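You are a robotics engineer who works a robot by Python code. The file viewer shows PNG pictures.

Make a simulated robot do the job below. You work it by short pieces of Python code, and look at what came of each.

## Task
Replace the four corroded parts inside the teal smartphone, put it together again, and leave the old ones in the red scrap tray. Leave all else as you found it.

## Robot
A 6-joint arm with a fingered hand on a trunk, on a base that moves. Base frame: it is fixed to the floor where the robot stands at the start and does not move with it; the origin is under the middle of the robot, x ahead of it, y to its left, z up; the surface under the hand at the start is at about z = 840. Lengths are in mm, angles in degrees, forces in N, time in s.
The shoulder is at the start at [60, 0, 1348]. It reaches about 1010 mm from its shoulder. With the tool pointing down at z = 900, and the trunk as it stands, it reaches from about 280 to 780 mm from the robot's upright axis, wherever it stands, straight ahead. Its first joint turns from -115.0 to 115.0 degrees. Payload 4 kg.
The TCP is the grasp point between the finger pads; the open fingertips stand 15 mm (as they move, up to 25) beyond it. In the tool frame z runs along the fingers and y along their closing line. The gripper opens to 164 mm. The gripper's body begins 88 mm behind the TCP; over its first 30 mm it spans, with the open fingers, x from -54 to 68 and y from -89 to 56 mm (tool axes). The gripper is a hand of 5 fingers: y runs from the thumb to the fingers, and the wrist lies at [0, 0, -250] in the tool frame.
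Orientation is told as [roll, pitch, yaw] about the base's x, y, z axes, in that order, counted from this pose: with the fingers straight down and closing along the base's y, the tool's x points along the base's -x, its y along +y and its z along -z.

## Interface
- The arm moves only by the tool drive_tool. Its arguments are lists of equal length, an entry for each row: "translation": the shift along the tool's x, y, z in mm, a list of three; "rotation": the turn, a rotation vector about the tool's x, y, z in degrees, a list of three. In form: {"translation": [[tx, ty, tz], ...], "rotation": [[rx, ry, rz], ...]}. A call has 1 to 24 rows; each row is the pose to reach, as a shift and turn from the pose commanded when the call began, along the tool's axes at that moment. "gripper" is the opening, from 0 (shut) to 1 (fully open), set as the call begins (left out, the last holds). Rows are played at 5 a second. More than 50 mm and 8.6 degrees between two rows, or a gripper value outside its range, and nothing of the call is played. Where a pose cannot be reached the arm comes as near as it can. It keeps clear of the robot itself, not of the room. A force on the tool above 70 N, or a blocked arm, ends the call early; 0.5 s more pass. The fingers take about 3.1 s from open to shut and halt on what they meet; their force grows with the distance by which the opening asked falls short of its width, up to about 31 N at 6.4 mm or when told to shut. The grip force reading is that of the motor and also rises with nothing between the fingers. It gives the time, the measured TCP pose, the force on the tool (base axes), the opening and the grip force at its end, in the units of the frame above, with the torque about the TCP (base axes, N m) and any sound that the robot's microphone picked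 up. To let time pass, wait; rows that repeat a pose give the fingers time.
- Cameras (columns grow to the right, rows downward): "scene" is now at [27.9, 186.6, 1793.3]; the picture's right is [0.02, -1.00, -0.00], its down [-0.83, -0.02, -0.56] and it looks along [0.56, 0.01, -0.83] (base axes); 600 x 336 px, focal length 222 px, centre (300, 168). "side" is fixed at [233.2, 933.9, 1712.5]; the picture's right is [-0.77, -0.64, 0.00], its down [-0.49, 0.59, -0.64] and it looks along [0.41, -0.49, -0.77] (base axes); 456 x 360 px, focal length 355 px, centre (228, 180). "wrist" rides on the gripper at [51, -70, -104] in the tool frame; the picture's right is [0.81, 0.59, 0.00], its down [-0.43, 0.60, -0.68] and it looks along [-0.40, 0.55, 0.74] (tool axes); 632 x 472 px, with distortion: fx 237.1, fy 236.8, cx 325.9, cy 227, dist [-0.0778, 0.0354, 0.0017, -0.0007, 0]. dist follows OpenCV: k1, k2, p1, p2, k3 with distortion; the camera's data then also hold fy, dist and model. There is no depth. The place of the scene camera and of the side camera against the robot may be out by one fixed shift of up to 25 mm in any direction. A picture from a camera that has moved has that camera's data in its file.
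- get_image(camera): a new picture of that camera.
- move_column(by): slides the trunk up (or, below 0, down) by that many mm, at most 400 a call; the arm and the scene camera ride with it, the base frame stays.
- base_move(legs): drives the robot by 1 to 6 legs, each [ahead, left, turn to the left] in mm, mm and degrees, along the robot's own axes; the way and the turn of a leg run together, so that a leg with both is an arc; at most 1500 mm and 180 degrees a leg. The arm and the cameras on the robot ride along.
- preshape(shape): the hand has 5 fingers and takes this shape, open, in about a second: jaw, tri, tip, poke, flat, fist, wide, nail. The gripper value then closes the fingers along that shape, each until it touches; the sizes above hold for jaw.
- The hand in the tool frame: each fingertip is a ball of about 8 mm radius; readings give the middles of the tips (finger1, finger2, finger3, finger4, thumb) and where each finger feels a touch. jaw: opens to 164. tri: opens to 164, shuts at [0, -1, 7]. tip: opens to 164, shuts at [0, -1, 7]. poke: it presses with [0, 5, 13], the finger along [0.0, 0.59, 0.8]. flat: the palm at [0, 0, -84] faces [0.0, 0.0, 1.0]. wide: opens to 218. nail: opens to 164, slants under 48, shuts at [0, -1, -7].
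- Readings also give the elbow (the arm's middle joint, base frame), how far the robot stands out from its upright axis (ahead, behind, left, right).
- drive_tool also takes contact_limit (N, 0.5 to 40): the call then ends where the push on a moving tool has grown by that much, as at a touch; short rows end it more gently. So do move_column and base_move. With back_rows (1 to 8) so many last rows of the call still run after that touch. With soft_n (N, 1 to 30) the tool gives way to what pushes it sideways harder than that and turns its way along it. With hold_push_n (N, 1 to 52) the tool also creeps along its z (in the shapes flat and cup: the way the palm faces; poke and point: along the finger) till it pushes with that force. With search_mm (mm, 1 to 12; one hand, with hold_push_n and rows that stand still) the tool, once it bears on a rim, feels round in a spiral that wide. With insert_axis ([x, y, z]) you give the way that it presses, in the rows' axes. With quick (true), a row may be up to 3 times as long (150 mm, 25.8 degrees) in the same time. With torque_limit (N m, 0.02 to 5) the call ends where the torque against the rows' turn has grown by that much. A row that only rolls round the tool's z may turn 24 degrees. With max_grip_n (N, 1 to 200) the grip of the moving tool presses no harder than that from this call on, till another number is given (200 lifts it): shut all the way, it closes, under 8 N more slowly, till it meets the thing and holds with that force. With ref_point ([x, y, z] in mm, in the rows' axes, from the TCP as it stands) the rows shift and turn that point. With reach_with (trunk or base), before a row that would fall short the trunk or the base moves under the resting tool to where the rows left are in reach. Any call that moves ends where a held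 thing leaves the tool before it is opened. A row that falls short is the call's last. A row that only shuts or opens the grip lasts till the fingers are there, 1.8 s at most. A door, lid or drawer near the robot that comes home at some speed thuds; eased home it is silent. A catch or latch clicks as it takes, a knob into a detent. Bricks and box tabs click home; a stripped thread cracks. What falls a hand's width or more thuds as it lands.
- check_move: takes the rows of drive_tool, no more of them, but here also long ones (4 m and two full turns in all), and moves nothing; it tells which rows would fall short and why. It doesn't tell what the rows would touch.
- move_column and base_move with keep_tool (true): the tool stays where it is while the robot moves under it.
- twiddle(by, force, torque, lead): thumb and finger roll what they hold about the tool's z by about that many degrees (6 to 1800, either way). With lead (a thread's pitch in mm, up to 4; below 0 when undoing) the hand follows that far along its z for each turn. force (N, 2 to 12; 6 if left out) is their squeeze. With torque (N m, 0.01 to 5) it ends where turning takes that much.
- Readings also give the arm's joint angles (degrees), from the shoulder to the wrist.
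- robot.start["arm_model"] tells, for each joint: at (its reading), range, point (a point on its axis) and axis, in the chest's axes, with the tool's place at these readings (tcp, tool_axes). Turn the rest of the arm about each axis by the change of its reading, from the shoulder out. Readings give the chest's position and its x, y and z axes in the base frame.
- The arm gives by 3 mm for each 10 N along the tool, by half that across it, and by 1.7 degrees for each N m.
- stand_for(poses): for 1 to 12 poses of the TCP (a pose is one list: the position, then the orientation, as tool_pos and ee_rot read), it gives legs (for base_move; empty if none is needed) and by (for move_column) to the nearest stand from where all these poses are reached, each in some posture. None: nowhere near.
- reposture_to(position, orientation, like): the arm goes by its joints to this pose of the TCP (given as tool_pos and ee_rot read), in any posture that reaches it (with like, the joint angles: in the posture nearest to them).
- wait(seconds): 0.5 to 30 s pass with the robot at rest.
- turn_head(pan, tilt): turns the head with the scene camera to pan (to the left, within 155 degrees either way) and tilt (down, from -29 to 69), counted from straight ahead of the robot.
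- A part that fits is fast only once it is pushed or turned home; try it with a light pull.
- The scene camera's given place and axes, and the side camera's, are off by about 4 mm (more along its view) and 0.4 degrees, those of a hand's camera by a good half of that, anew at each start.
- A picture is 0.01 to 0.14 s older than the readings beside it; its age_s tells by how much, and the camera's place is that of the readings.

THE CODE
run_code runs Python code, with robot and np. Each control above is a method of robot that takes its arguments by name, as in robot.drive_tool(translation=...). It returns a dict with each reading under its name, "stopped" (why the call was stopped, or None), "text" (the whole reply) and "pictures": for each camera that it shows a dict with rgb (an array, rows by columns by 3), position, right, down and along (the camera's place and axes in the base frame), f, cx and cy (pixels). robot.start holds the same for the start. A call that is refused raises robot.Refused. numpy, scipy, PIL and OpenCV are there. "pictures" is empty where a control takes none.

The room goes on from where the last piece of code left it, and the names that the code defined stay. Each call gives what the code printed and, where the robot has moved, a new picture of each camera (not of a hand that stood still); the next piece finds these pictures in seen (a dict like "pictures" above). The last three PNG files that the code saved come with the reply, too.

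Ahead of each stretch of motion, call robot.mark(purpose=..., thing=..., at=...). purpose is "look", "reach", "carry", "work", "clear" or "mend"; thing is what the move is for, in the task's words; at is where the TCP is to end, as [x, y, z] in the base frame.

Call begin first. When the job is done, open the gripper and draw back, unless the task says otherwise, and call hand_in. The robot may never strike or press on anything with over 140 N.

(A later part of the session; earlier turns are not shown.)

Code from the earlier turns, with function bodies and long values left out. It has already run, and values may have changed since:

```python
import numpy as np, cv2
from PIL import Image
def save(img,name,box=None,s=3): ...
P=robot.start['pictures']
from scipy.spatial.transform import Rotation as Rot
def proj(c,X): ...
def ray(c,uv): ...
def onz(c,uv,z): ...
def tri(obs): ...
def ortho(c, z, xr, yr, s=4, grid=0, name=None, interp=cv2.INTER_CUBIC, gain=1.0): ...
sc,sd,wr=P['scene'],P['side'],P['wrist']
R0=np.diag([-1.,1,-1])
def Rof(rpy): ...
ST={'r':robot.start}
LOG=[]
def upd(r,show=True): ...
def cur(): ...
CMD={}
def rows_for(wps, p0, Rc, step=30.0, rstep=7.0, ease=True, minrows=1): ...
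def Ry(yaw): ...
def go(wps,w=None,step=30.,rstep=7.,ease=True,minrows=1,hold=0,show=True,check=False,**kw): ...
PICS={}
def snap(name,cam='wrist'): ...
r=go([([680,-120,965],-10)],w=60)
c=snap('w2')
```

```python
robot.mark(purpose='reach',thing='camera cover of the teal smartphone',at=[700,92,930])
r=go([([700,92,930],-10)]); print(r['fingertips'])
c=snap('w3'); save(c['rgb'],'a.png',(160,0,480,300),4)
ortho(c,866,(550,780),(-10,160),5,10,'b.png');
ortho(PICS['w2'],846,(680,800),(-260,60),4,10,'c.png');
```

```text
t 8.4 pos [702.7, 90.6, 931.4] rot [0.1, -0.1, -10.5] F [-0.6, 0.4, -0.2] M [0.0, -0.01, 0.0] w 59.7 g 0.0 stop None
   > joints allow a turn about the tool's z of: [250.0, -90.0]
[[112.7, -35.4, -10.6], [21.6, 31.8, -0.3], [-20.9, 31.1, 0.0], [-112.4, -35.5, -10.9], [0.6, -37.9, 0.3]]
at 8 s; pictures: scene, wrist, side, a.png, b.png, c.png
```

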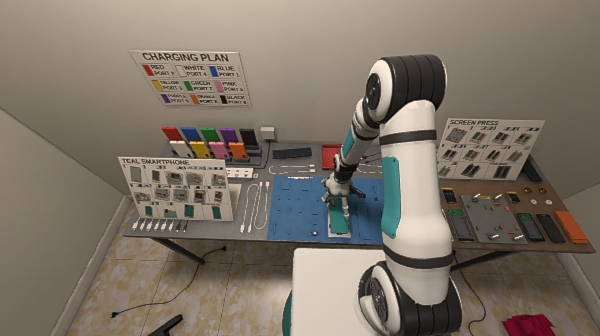

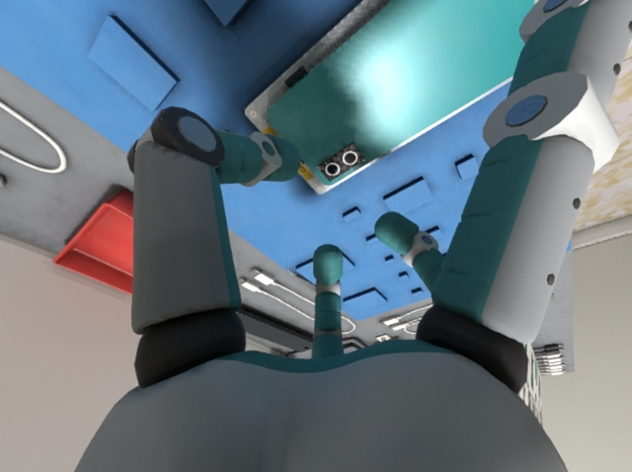

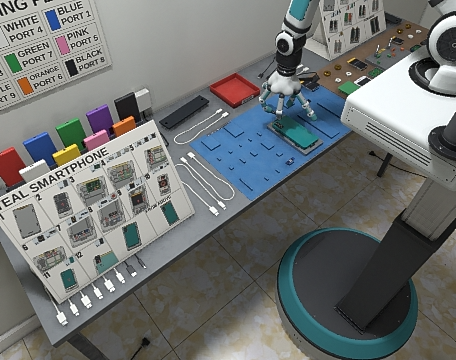

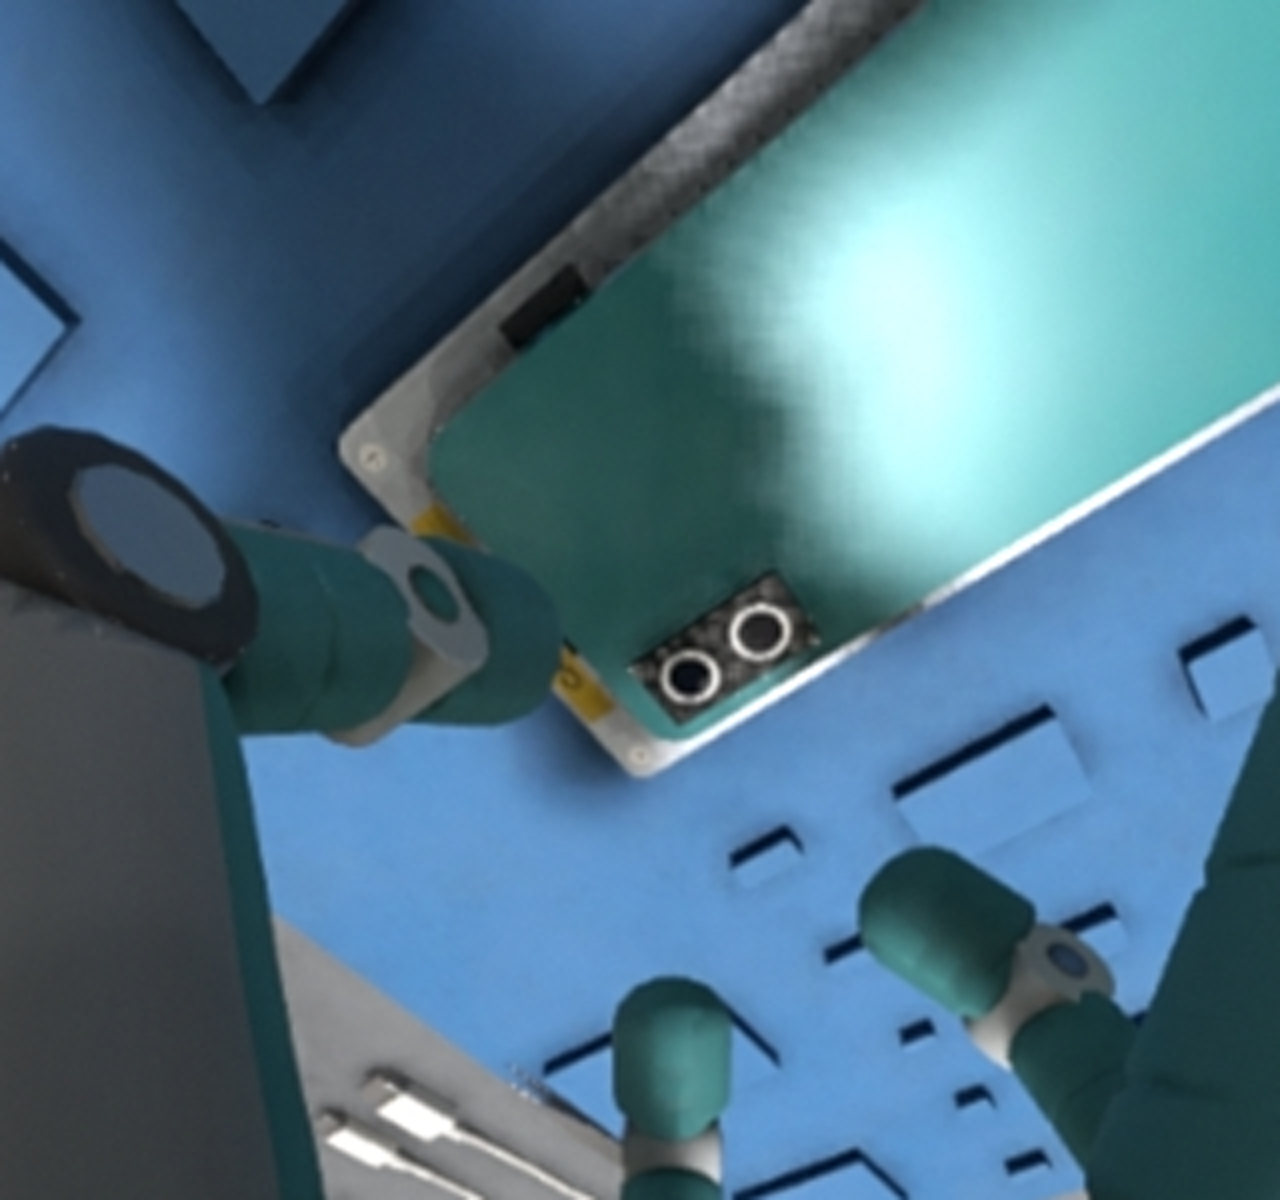

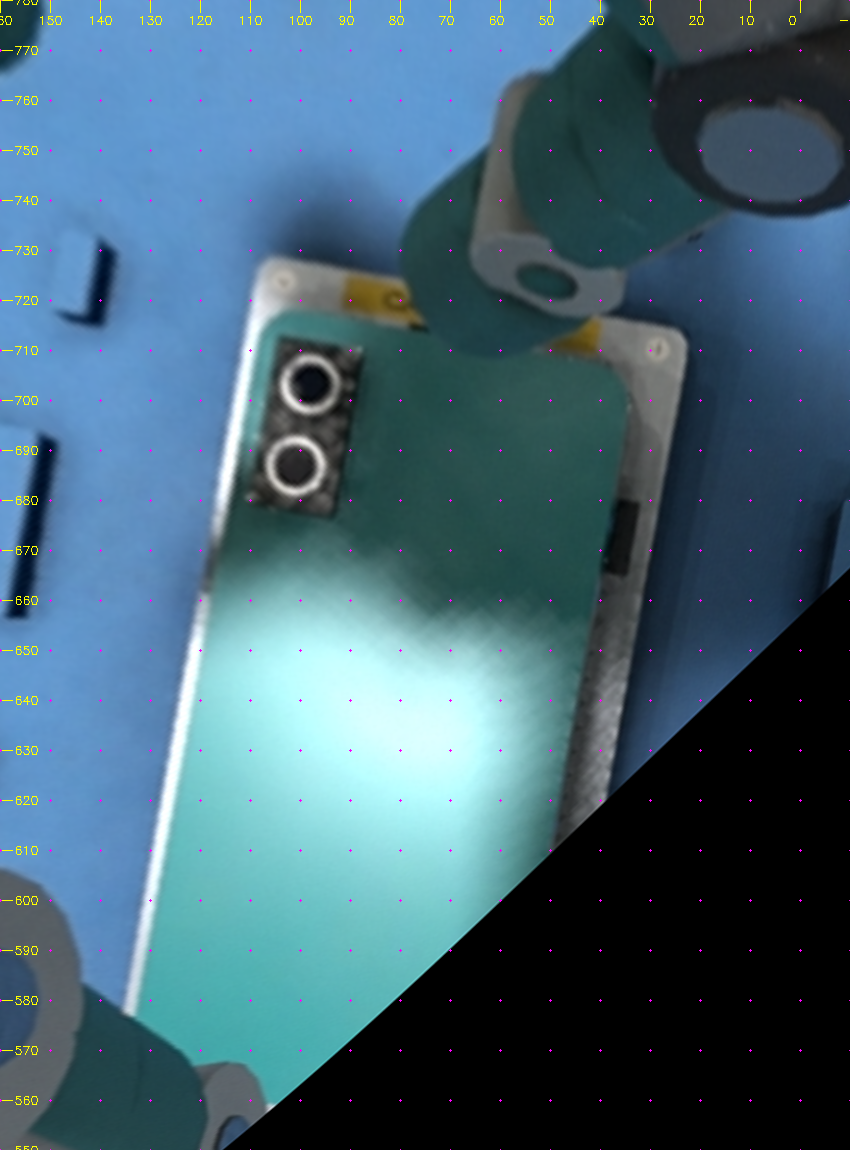

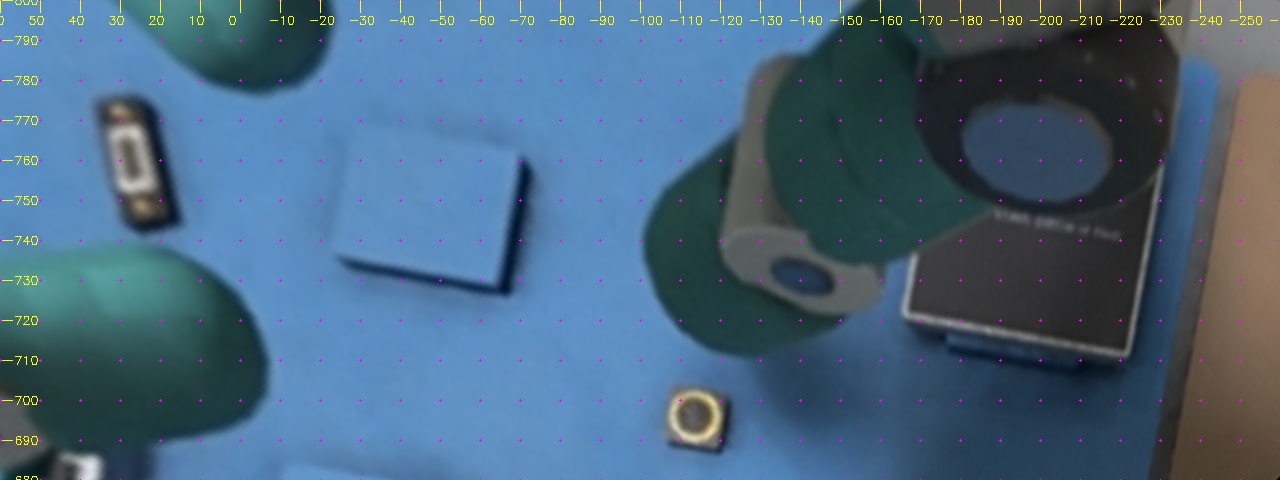

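```python
save(PICS['w2']['rgb'],'a.png',(390,180,470,270),12)
im1=cv2.resize(PICS['w0']['rgb'][280:340,280:400],None,fx=10,fy=10,interpolation=cv2.INTER_CUBIC)
im2=cv2.resize(PICS['w1']['rgb'][235:305,340:460],None,fx=10,fy=10,interpolation=cv2.INTER_CUBIC)
Image.fromarray(np.vstack([im1,im2])).save('b.png')
# guide rectified from the side camera, several frames averaged
ims=[robot.get_image(camera='side')['pictures']['side']['rgb'].astype(float) for i in range(6)]
print(np.std(ims,0).mean())
av=np.mean(ims,0).astype(np.uint8)
TR=np.array([835.0,509.0,1101.7]);BR=np.array([689.5,536.3,843.8]);BL=np.array([760.2,944.9,847])
s=3.6; W=int(415*s);H=int(297*s)
a,b=np.meshgrid((np.arange(W)+.5)/W,(np.arange(H)+.5)/H)
X=BL+(BR-BL)*a[...,None]+(TR-BR)*(1-b[...,None])
uv=proj(sd,X).astype(np.float32)
Image.fromarray(cv2.remap(av,uv[...,0]-.5,uv[...,1]-.5,cv2.INTER_LANCZOS4)).save('c.png')
```

```text
0.6703858493896562
at 8 s; pictures: a.png, b.png, c.png
```

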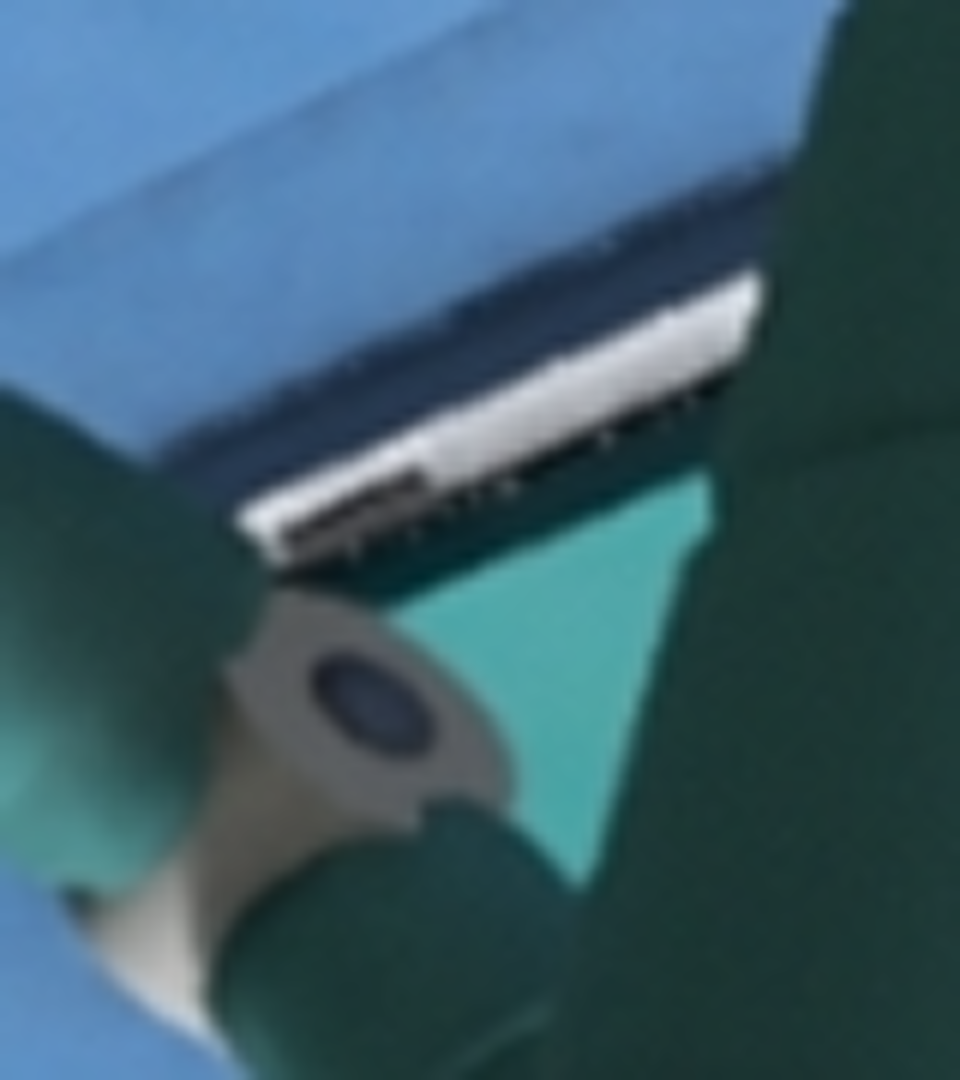

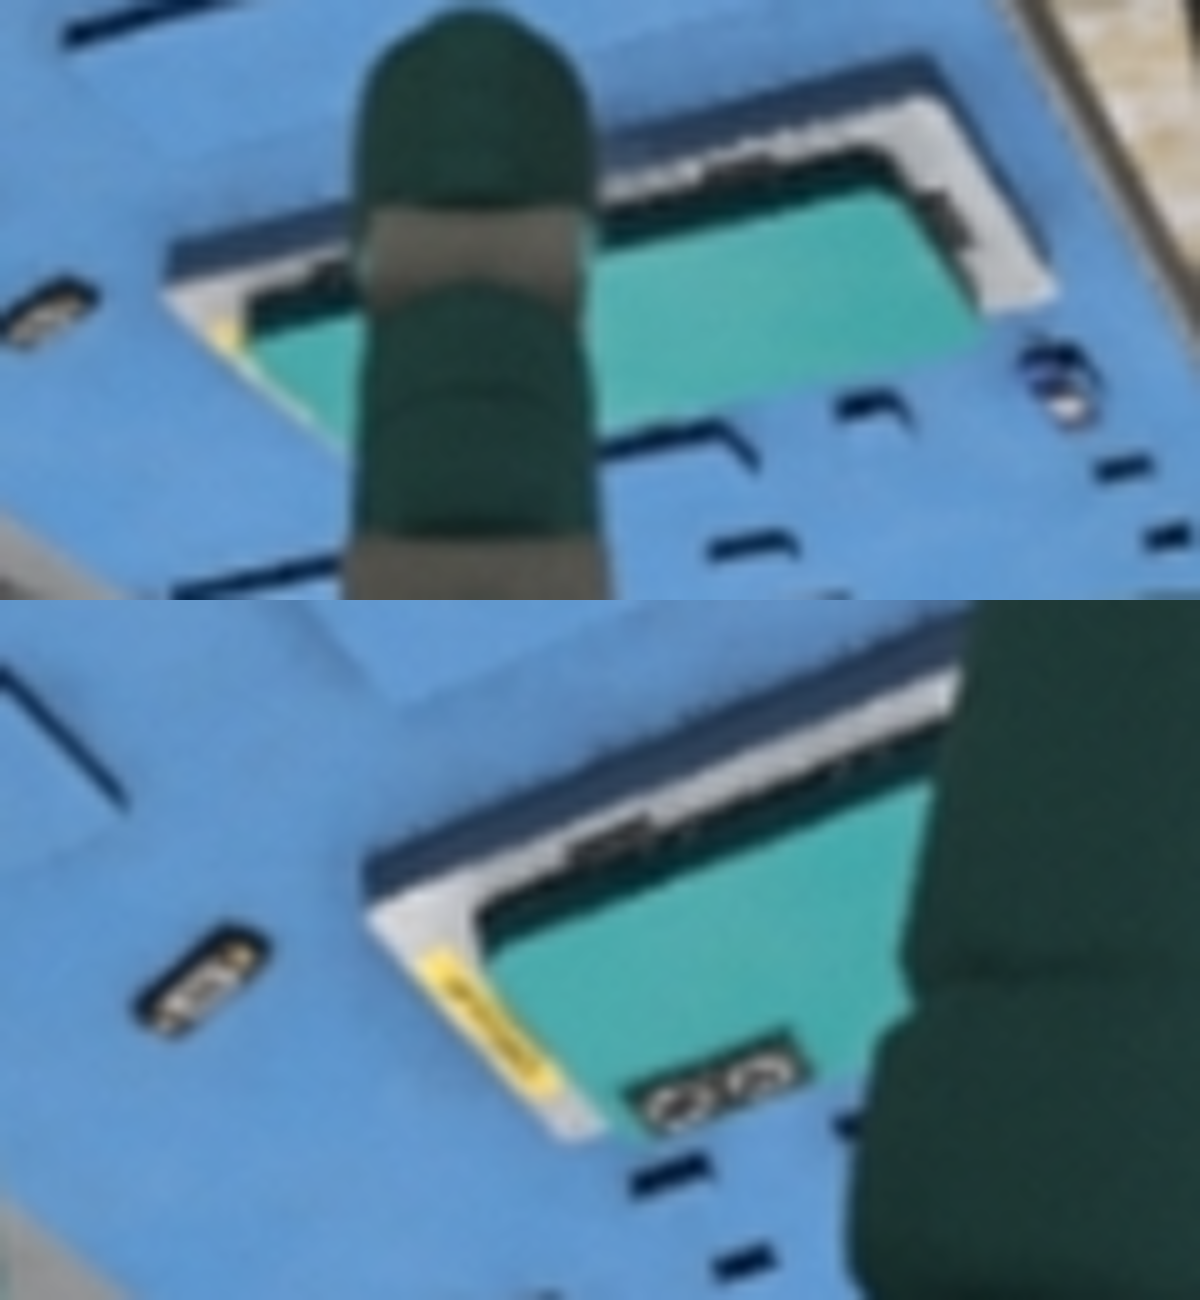

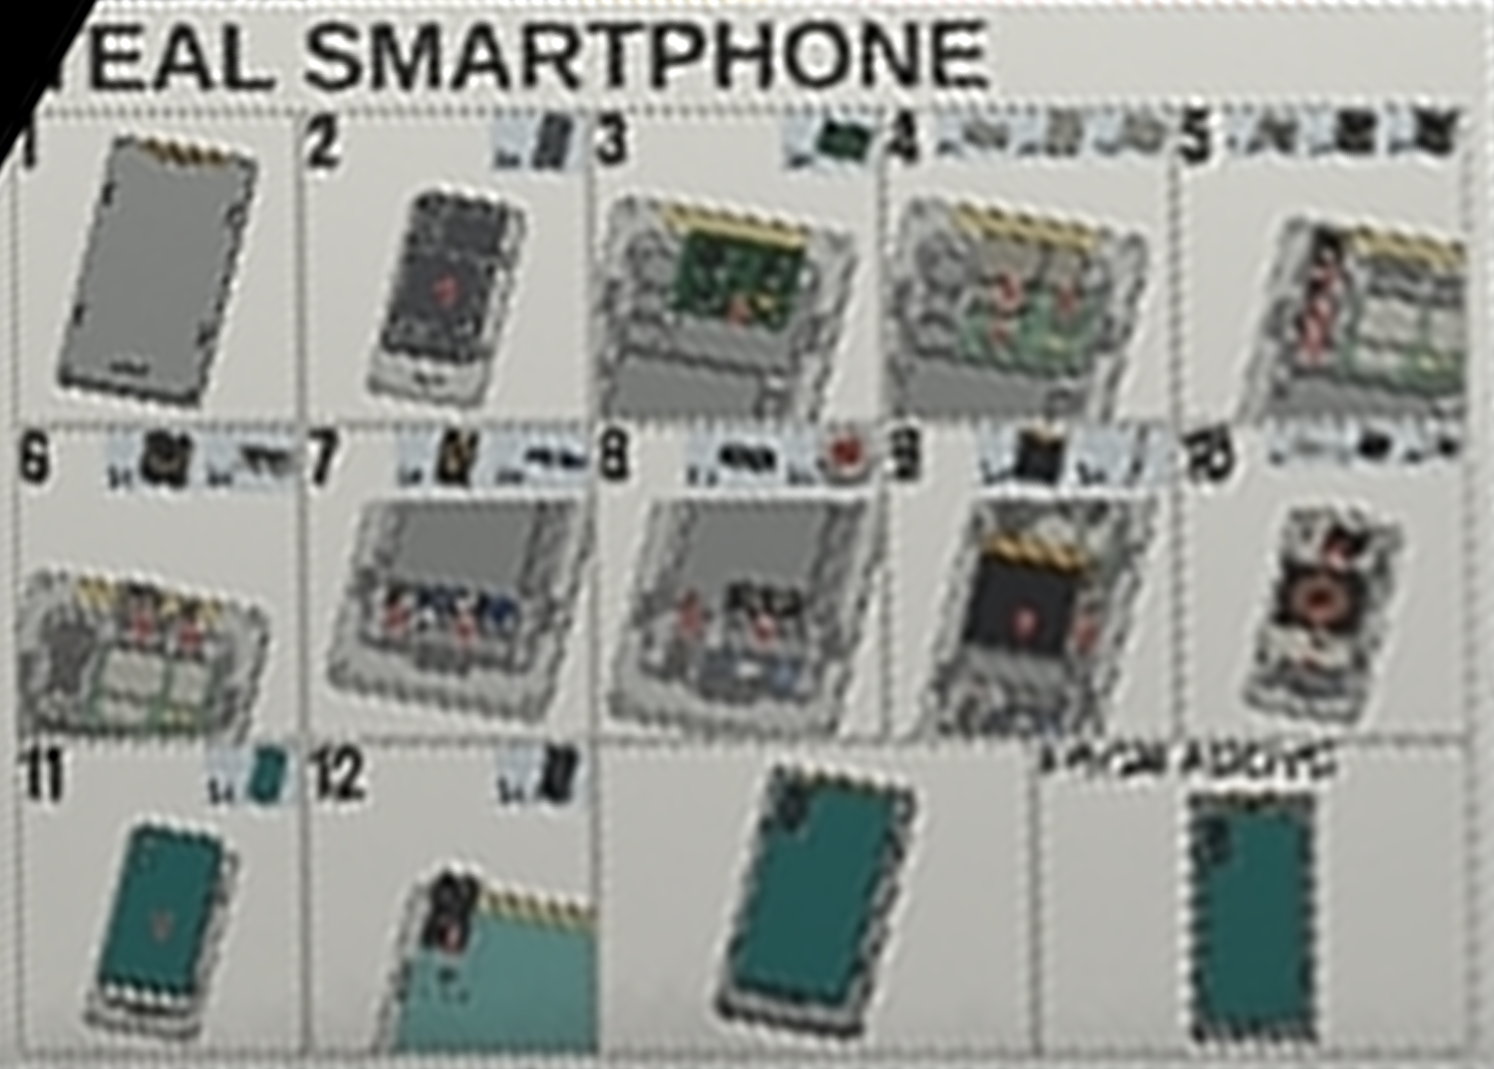

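```python
def camtool(c):
    R=Rof(c['ee_rot']); p=np.array(c['tool_pos'])
    return R.T@(c['position']-p), R.T@np.stack([c['right'],c['down'],c['along']],1)
for k in ['w1','w2','w3']:
    t,Rr=camtool(PICS[k]); print(k,t.round(2),Rr.T.round(4).tolist())
def circ3(C,r,eye,n=60):
    d=C-eye; D=np.linalg.norm(d); d/=D
    a=np.cross(d,[0.3,0.2,1]); a/=np.linalg.norm(a); b=np.cross(d,a)
    rr=r*np.sqrt(1-(r/D)**2); cc=C-d*r*r/D
    t=np.linspace(0,2*np.pi,n)[:,None]
    return cc+rr*(np.cos(t)*a+np.sin(t)*b)
def view(c,name,box,s=6,lines=(),tips=False,gain=1.0,grid=0):
    a=c['rgb'][box[1]:box[3],box[0]:box[2]]
    a=cv2.resize(a,None,fx=s,fy=s,interpolation=cv2.INTER_CUBIC)
    if gain!=1: a=np.clip(255*(a/255.)**(1/gain),0,255).astype(np.uint8)
    a=np.ascontiguousarray(a)
    L=list(lines)
    if tips:
        R=Rof(c['ee_rot']); p=np.array(c['tool_pos'])
        for t in c['tips']: L.append(circ3(p+R@np.array(t),8,c['position']))
    for i,l in enumerate(L):
        uv=(proj(c,np.asarray(l,float).reshape(-1,3))-np.array(box[:2]))*s-.5
        if len(uv)==1: cv2.drawMarker(a,tuple(int(round(x)) for x in uv[0]),(255,0,0),cv2.MARKER_CROSS,10,1)
        else: cv2.polylines(a,[np.round(uv*16).astype(np.int32)],False,(255,0,0),1,cv2.LINE_AA,4)
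    if grid:
        for u in range(-(-box[0]//grid)*grid,box[2],grid):
            q=int((u-box[0])*s); cv2.line(a,(q,0),(q,8),(255,255,0),1); cv2.putText(a,str(u),(q-12,20),0,0.4,(255,255,0),1)
        for v in range(-(-box[1]//grid)*grid,box[3],grid):
            q=int((v-box[1])*s); cv2.line(a,(0,q),(8,q),(255,255,0),1); cv2.putText(a,str(v),(10,q+4),0,0.4,(255,255,0),1)
    if name: Image.fromarray(a).save(name)
    return a
PO=0.5
view(PICS['w3'],'a.png',(250,120,430,300),6,tips=True,gain=1.3);
w0,w1,w2,w3=[PICS[k] for k in ['w0','w1','w2','w3']]
print('ring1',tri([(w1,(340+680/10,235+505/10)),(w3,(160+690/4,677/4))]))
print('ring2',tri([(w1,(340+762/10,235+474/10)),(w3,(160+760/4,632/4))]))
print('jig FR',tri([(w0,(280+160/10,280+292/10)),(w1,(340+362/10,235+315/10)),(w3,(160+332/4,447/4))]))
print('jig FL',tri([(w1,(340+565/10,235+548/10)),(w3,(160+638/4,785/4))]))
print('earp',tri([(w0,(280+48/10,280+318/10)),(w1,(340+205/10,235+387/10)),(w2,(723/2,495/2))]))
print('pad corner',tri([(w2,(661/2,394/2)),(w3,(111.5,14.5))]),tri([(w2,(700/2,436/2)),(w3,(178.5,81))]),tri([(w2,(618/2,421/2)),(w3,(90,55))]))
```

```text
w1 [  52.31  -70.69 -105.33] [[0.8084, 0.5887, 0.0016], [-0.4313, 0.5942, -0.6789], [-0.4006, 0.5482, 0.7342]]
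w2 [  51.93  -71.17 -104.54] [[0.8088, 0.5881, -0.0006], [-0.4318, 0.5932, -0.6794], [-0.3992, 0.5498, 0.7337]]
w3 [  51.53  -71.44 -104.41] [[0.81, 0.5864, -0.0016], [-0.4322, 0.5953, -0.6773], [-0.3963, 0.5492, 0.7358]]
ring1 (array([700.5372638 ,  96.07167482, 871.70932997]), [array([-0.1,  0.1]), array([ 0.4, -0.3])])
ring2 (array([684.61573211,  99.17017287, 871.22447957]), [array([-0.3,  0.2]), array([ 0.7, -0.5])])
jig FR (array([717.90501045,  22.8373535 , 854.19917334]), [array([-0.4,  0.6]), array([-0. , -0.6]), array([ 1.2, -0.1])])
jig FL (array([733.6941132 , 112.15701342, 858.51203116]), [array([0., 0.]), array([-0., -0.])])
earp (array([761.22716698,  31.13762537, 843.20801851]), [array([0. , 0.3]), array([-0.2, -0.6]), array([0.3, 0.5])])
pad corner (array([728.19680344, -64.52682207, 845.36524705]), [array([ 0.2, -0.2]), array([-0.3,  0.5])]) (array([735.22953973, -23.54639407, 844.46935977]), [array([-0.2,  0.3]), array([ 0.4, -0.6])]) (array([759.79446919, -69.87587771, 846.99888144]), [array([ 0.1, -0.1]), array([-0.2,  0.2])])
at 8 s; pictures: a.png
```

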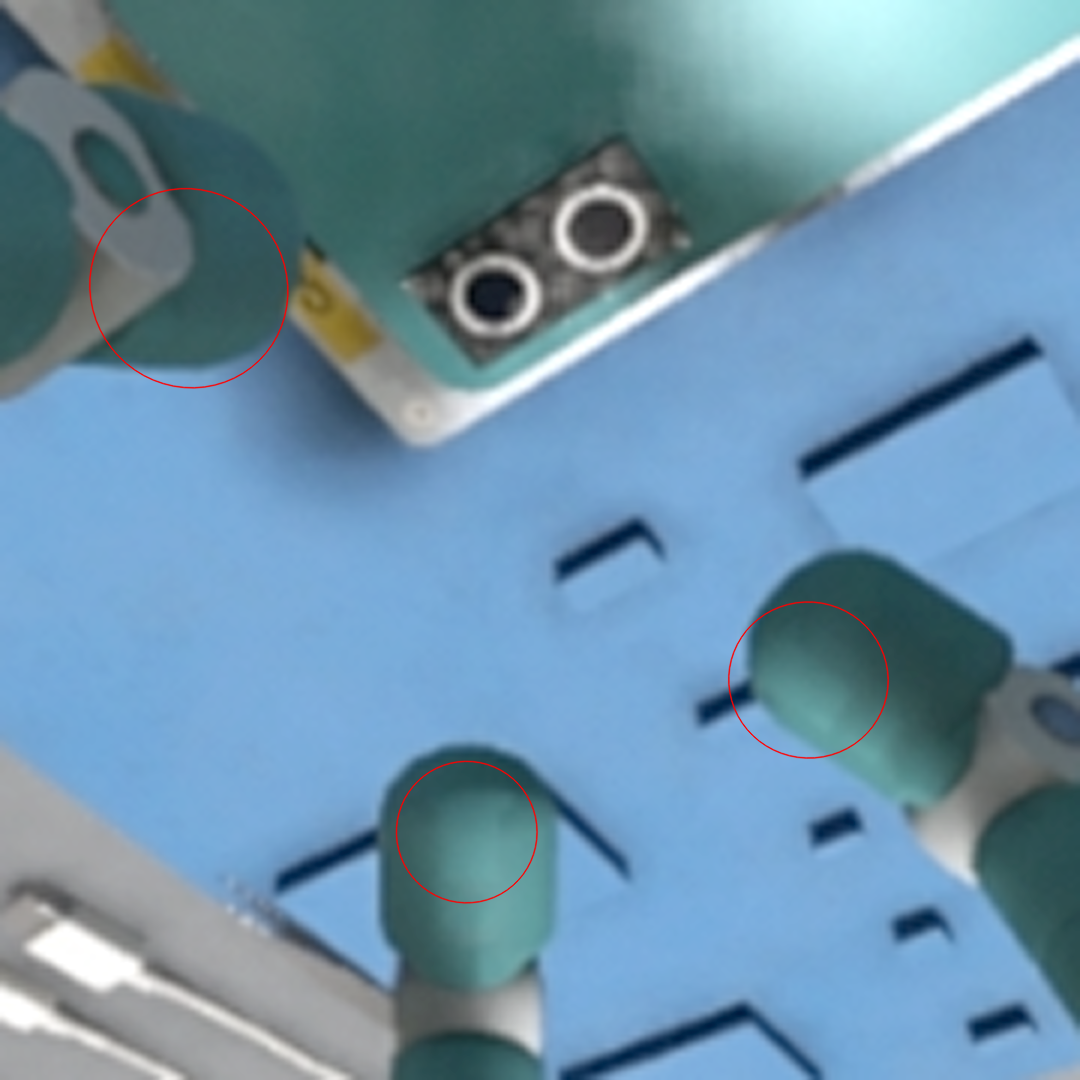

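```python
robot.mark(purpose='reach',thing='back cover of the teal smartphone',at=[637,83,900])
r=go([([637,83,900],-9.8)],w=98,step=20); print(r['fingertips'])
c=snap('w4'); print(camtool(c)[0]); 
view(c,'a.png',(130,0,520,300),3.5,tips=True,gain=1.2)
ortho(c,869,(540,740),(10,150),6,10,'b.png');
```

```text
t 9.7 pos [633.1, 85.4, 897.9] rot [0.0, 0.0, -9.4] F [-0.2, 0.1, 0.2] M [-0.01, 0.03, 0.01] w 97.6 g 0.0 stop None
   > joints allow a turn about the tool's z of: [290.0, -110.0]
[[112.7, -35.4, -10.6], [33.6, 45.4, 7.1], [-32.8, 45.6, 7.0], [-112.4, -35.5, -10.9], [0.3, -57.6, 7.4]]
[  50.29968114  -69.65049947 -105.5       ]
at 10 s; pictures: scene, wrist, side, a.png, b.png
```

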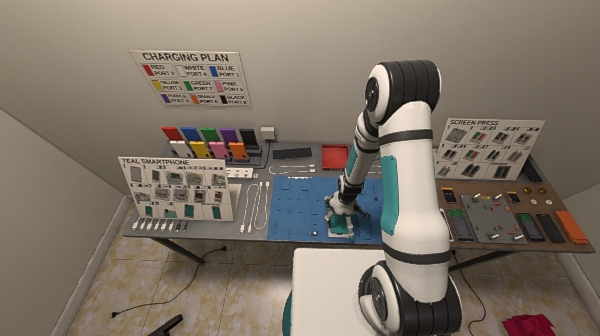

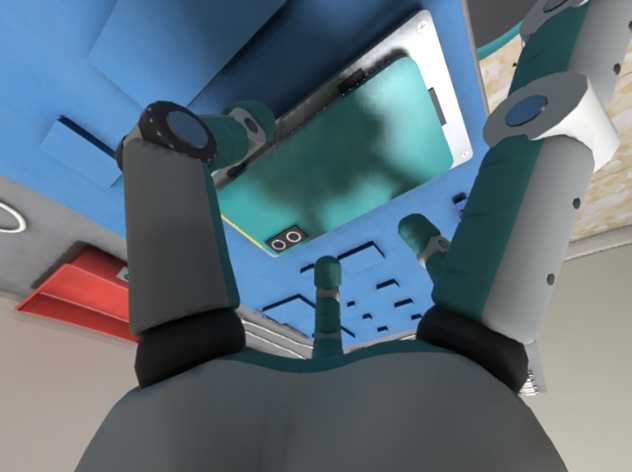

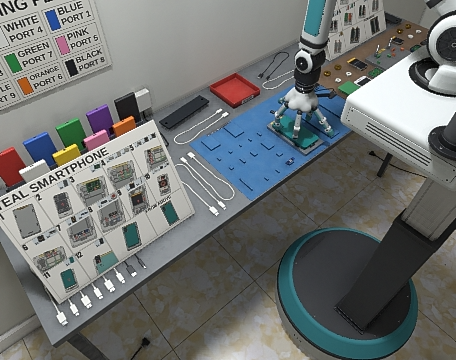

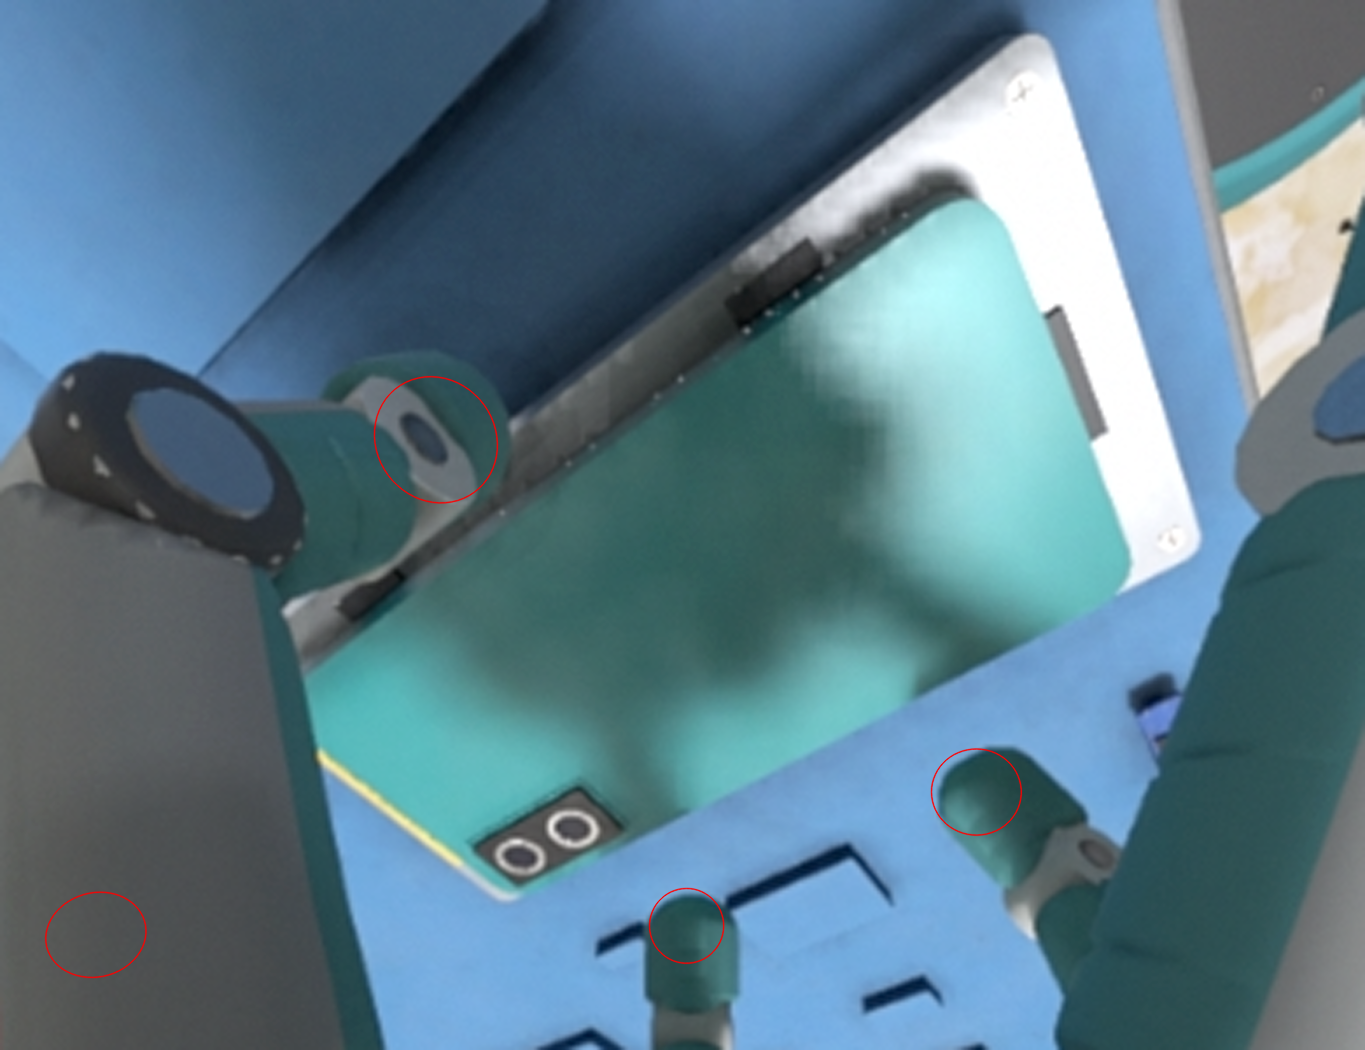

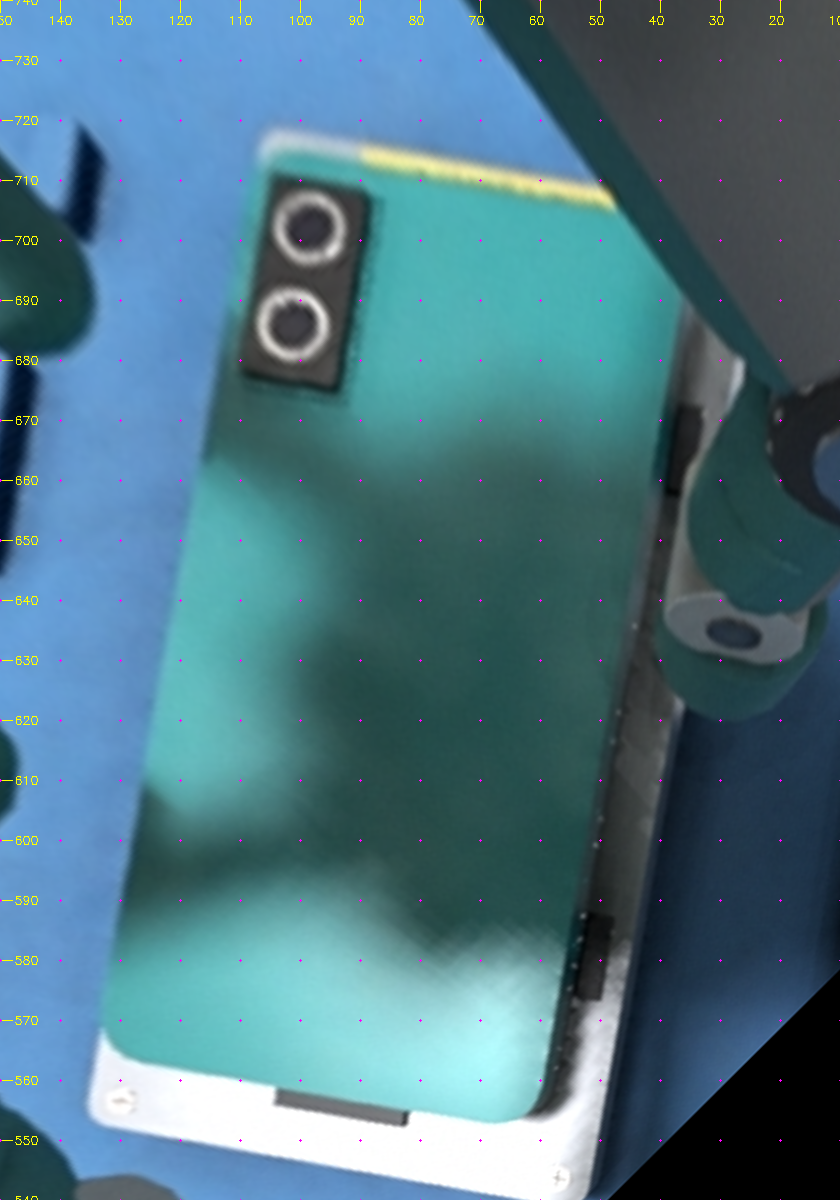

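```python
from scipy.ndimage import map_coordinates, gaussian_filter
from scipy.optimize import least_squares
w4=PICS['w4']
def samp(c,uv,ch=None):
    im=c['rgb'].astype(float)
    return np.stack([map_coordinates(im[...,k],[uv[...,1]-.5,uv[...,0]-.5],order=1,mode='nearest') for k in range(3)],-1)
def ringfit(c,X0,r0,z):
    # fit bright ring in plane z; returns pixel of centre and radius
    g=gaussian_filter(c['rgb'].astype(float).mean(2),0.5)
    t=np.linspace(0,2*np.pi,48,endpoint=False)
    from scipy.optimize import minimize
    def f(p):
        X=np.stack([p[0]+p[2]*np.cos(t),p[1]+p[2]*np.sin(t),np.full_like(t,z)],-1); uv=proj(c,X)
        return -map_coordinates(g,[uv[:,1]-.5,uv[:,0]-.5],order=3,mode='nearest').mean()
    best=min([(f([X0[0]+a,X0[1]+b,r0]),a,b) for a in np.arange(-3,3.1,1) for b in np.arange(-3,3.1,1)])
    p0=np.array([X0[0]+best[1],X0[1]+best[2],r0])
    o=minimize(f,p0,method='Nelder-Mead',options=dict(initial_simplex=np.vstack([p0,p0+0.4*np.eye(3)]),xatol=.01,fatol=.01))
    return proj(c,[o.x[0],o.x[1],z]),o.x
for X0 in [(701,97),(685,100)]:
    a,pa=ringfit(w3,X0,5.3,870); b,pb=ringfit(w4,X0,5.3,870); print(pa,pb,tri([(w3,a),(w4,b)]))
# pads
print(tri([(w3,(160+1047/4,722/4)),(w4,(130+847/3.5,858/3.5))]), tri([(w3,(160+897/4,800/4)),(w4,(130+727/3.5,912/3.5))]))
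def edgepts(c,A,B,n=20,half=3.0,sign=0,chan=None):
    # subpixel edge points near the 3D segment A-B ; returns pixels
    A=np.array(A,float);B=np.array(B,float); out=[]
    for t in np.linspace(0,1,n):
        X=A+(B-A)*t; u=proj(c,X); d=proj(c,X+(B-A)/np.linalg.norm(B-A))-u; d/=np.linalg.norm(d); nn=np.array([-d[1],d[0]])
        s=np.arange(-half-1,half+1.01,0.25)
        pr=np.mean([samp(c,u+k*d+s[:,None]*nn) for k in (-1,0,1)],0)
        if chan is not None: pr=(pr@np.array(chan))[:,None]
        from scipy.ndimage import gaussian_filter1d
        g=gaussian_filter1d(pr,2,axis=0,order=1)
        m=np.linalg.norm(g,axis=1) if sign==0 else sign*g.sum(1)
        m[:4]=0;m[-4:]=0
        i=int(np.argmax(m))
        if 4<i<len(s)-5:
            o=0.5*(m[i-1]-m[i+1])/(m[i-1]-2*m[i]+m[i+1]+1e-9); out.append(u+(s[i]+0.25*o)*nn)
    return np.array(out)
def linefit(Pts):
    Pts=Pts[:,:2]; keep=np.ones(len(Pts),bool)
    for it in range(4):
        m=Pts[keep].mean(0); d=np.linalg.svd(Pts[keep]-m)[2][0]; n=np.array([-d[1],d[0]]); e=(Pts-m)@n
        keep=np.abs(e)<max(0.15,2.5*1.48*np.median(np.abs(e)))
    ang=(np.degrees(np.arctan2(d[1],d[0]))+45)%90-45
    return m,ang,e[keep].std(),keep.sum()
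TH=-10.0; C0=np.array([635.,83.])
def W(a,b,z):
    t=np.radians(TH); return np.array([C0[0]+a*np.cos(t)-b*np.sin(t),C0[1]+a*np.sin(t)+b*np.cos(t),z])
def AB(X):
    t=np.radians(TH); d=np.asarray(X)[...,:2]-C0; return np.stack([d[...,0]*np.cos(t)+d[...,1]*np.sin(t),-d[...,0]*np.sin(t)+d[...,1]*np.cos(t)],-1)
for nm,c,segs in [('w4',w4,[((-60,38),(60,38)),((-65,-38),(10,-38)),((-77,-28),(-77,28)),((77,-20),(77,25))]),('w3',w3,[((-55,38),(60,38)),((-20,-38),(60,-38)),((77,15),(77,28))])]:
    for A,B in segs:
        e=edgepts(c,W(*A,868),W(*B,868),25,4,chan=[-1,1,0] if abs(A[1])!=38 or A[1]<0 or nm=='w3' else [0,1,-1])
        m,ang,sdv,n=linefit(onz(c,e,868)); print(nm,A,B,AB(m).round(2),round(ang,2),round(sdv,2),n)
```

```text
[701.61992477  96.90158243   4.99339671] [700.94004476  97.7388253    4.98307593] (array([701.96657422,  97.80631129, 868.93732304]), [array([0.5, 0.3]), array([-0.5, -0.3])])
[685.69991858  99.75003767   5.01652592] [684.96971429 100.56895916   4.97056331] (array([685.95854924, 100.71352596, 868.84051478]), [array([0.5, 0.3]), array([-0.5, -0.3])])
(array([660.86483492, 175.66921137, 845.43614709]), [array([0.4, 0.2]), array([-0.4, -0.3])]) (array([698.72691155, 166.79112647, 847.69586866]), [array([0.4, 0.3]), array([-0.4, -0.3])])
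w4 (-60, 38) (60, 38) [ 0.18 38.96] -10.16 0.17 25
w4 (-65, -38) (10, -38) [-20.27 -36.1 ] -9.96 0.08 19
w4 (-77, -28) (-77, 28) [-78.85   9.85] -10.0 0.09 15
w4 (77, -20) (77, 25) [76.19 -0.53] -9.97 0.03 22
w3 (-55, 38) (60, 38) [-5.92 38.31] -10.16 0.11 20
w3 (-20, -38) (60, -38) [ 17.86 -36.75] -10.16 0.07 21
w3 (77, 15) (77, 28) [78.26 21.63] -8.28 0.07 25
at 10 s; pictures: none, as the robot has not moved
```

```python
C0=W(-0.5,1.0,0)[:2]; TH=-10.05
def onb(c,uv,b):
    t=np.radians(TH); n=np.array([-np.sin(t),np.cos(t),0]); p=c['position']; d=ray(c,uv)
    s=((W(0,b,0)-p)@n)/(d@n); X=p+d*s[:,None]; return X
def sideview(c,b,ar,zr,s=10):
    aa=ar[1]-(np.arange(int((ar[1]-ar[0])*s))+.5)/s; zz=zr[1]-(np.arange(int((zr[1]-zr[0])*s))+.5)/s
    A,Z=np.meshgrid(aa,zz); t=np.radians(TH)
    X=np.stack([C0[0]+A*np.cos(t)-b*np.sin(t),C0[1]+A*np.sin(t)+b*np.cos(t),Z],-1)
    uv=proj(c,X).astype(np.float32)
    im=cv2.remap(c['rgb'],uv[...,0]-.5,uv[...,1]-.5,cv2.INTER_CUBIC)
    im=np.ascontiguousarray(np.clip(255*(im/255.)**(1/1.6),0,255).astype(np.uint8))
    for z in range(int(zr[0]),int(zr[1]),5):
        r=int((zr[1]-z)*s); cv2.line(im,(0,r),(im.shape[1],r),(255,255,0),1) if False else cv2.line(im,(0,r),(25,r),(255,0,0),1); cv2.putText(im,str(z),(28,r+4),0,0.45,(255,0,0),1)
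    return im
Image.fromarray(np.vstack([sideview(w,-37.5,(-30,95),(830,880)) for w in (w2,w1)])).save('a.png')
def top(c,z,ar,br,s=6,grid=10,name=None,gain=1.0,lines=(),dots=True):
    aa=ar[1]-(np.arange(int((ar[1]-ar[0])*s))+.5)/s; bb=br[1]-(np.arange(int((br[1]-br[0])*s))+.5)/s
    A,B=np.meshgrid(aa,bb,indexing='ij'); t=np.radians(TH)
    X=np.stack([C0[0]+A*np.cos(t)-B*np.sin(t),C0[1]+A*np.sin(t)+B*np.cos(t),np.full_like(A,z)],-1)
    uv=proj(c,X).astype(np.float32)
    im=cv2.remap(c['rgb'],uv[...,0]-.5,uv[...,1]-.5,cv2.INTER_CUBIC)
    if gain!=1: im=np.clip(255*(im/255.)**(1/gain),0,255).astype(np.uint8)
    im=np.ascontiguousarray(im)
    if grid:
        As=range(int(np.ceil(ar[0]/grid))*grid,int(ar[1])+1,grid); Bs=range(int(np.ceil(br[0]/grid))*grid,int(br[1])+1,grid)
        for a in As:
            r=int((ar[1]-a)*s); cv2.line(im,(0,r),(10,r),(255,255,0),1); cv2.putText(im,str(a),(12,r+4),0,0.4,(255,255,0),1)
            if dots:
                for b in Bs: cv2.circle(im,(int((br[1]-b)*s),r),1,(255,0,255),-1)
        for b in Bs:
            q=int((br[1]-b)*s); cv2.line(im,(q,0),(q,10),(255,255,0),1); cv2.putText(im,str(b),(q-10,22),0,0.4,(255,255,0),1)
    for l in lines:
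        l=np.asarray(l,float); uv=np.stack([(br[1]-l[:,1])*s,(ar[1]-l[:,0])*s],1)-.5
        cv2.polylines(im,[np.round(uv*16).astype(np.int32)],False,(255,0,0),1,cv2.LINE_AA,4)
    if name: Image.fromarray(im).save(name)
    return im
Image.fromarray(np.hstack([top(w,856,(-110,110),(-60,60),5,10,gain=1.3) for w in (w3,w4)])).save('b.png')
```

```text
at 10 s; pictures: a.png, b.png
```

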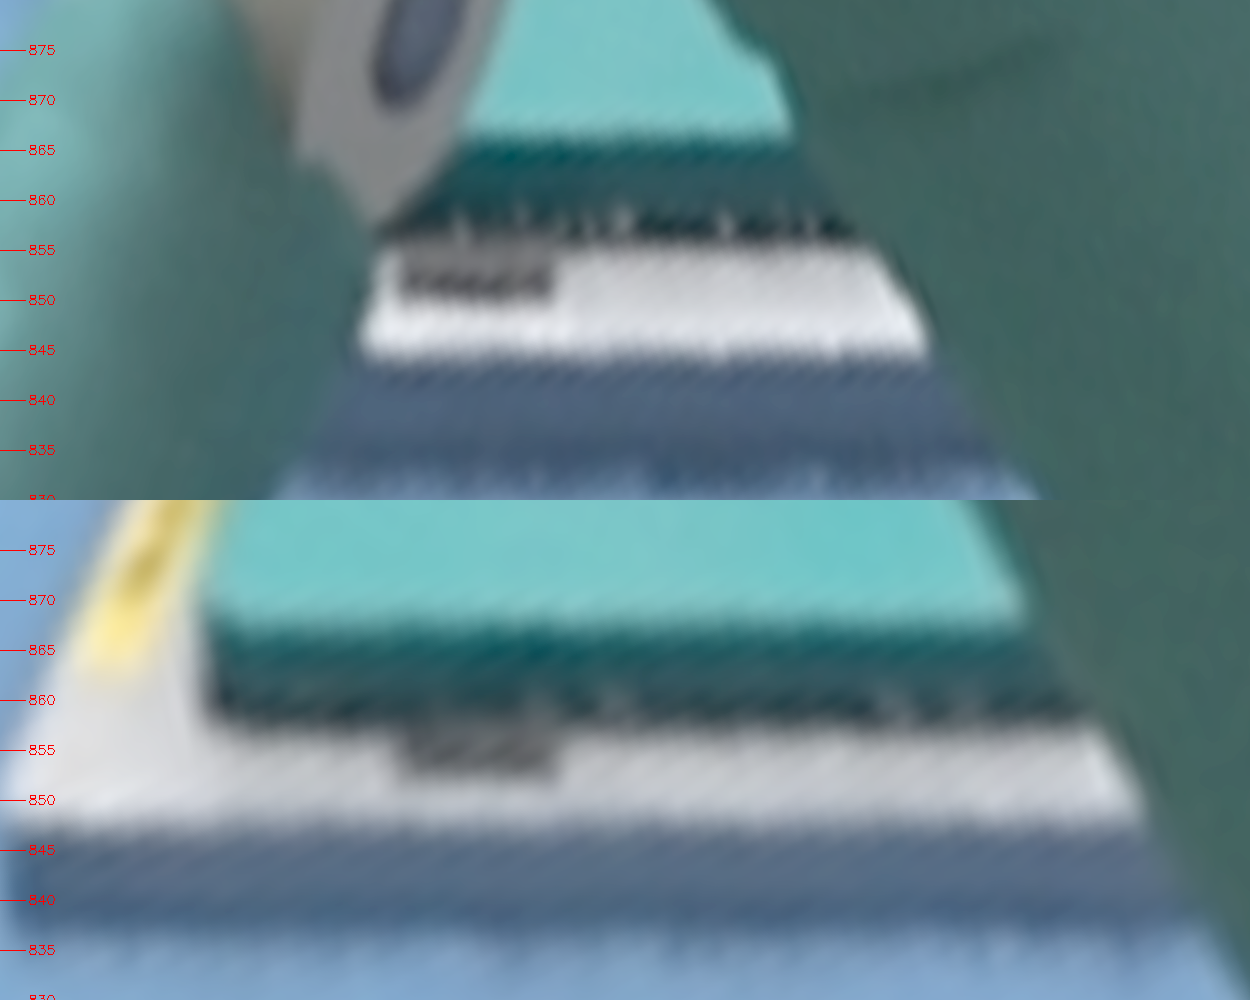

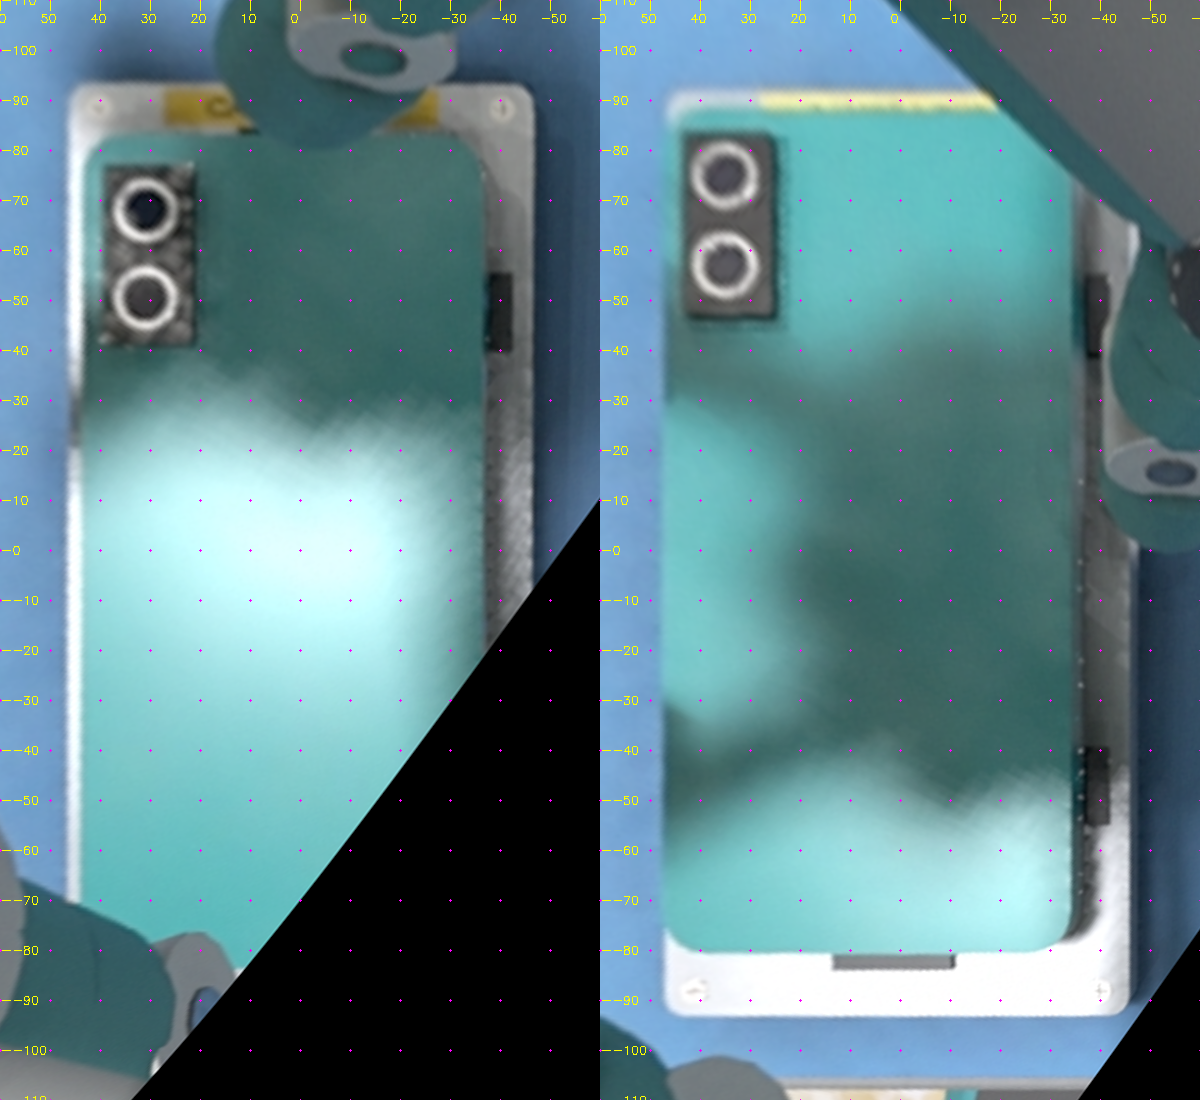

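```python
CT=np.array([51.5,-70.7,-104.6])
def est():
    c=snap('_'); R=Rof(ST['r']['ee_rot']); p=np.array(ST['r']['tool_pos']); q=c['position']-R@CT
    return p,q
def pab(p): 
    return np.r_[AB(p),p[2]].round(2)
p,q=est(); print(pab(p),pab(q))
tgt=W(0,4.8,871.2)+(p-(p+2*q)/3)
robot.mark(purpose='reach',thing='back cover of the teal smartphone',at=W(0,4.8,871).round().tolist())
r=go([(tgt+[0,0,14],TH),(tgt,TH)],step=8,contact_limit=4)
p,q=est(); print(pab(p),pab(q)); c=snap('w5')
view(c,'a.png',(130,0,520,330),3.5,tips=True,gain=1.3)
top(c,866.5,(-100,100),(-70,70),5,10,'b.png');
```

```text
[ -1.79   1.03 897.9 ] [-6.000e-01  2.100e+00  8.988e+02]
t 11.3 pos [635.3, 87.8, 871.0] rot [-0.1, 0.2, -10.3] F [0.3, -0.4, -0.1] M [0.0, -0.01, -0.01] w 97.7 g 0.0 stop None
   > joints allow a turn about the tool's z of: [360.0, -250.0]
[-4.00e-02  3.78e+00  8.71e+02] [  1.31   3.14 872.1 ]
at 11 s; pictures: scene, wrist, side, a.png, b.png
```

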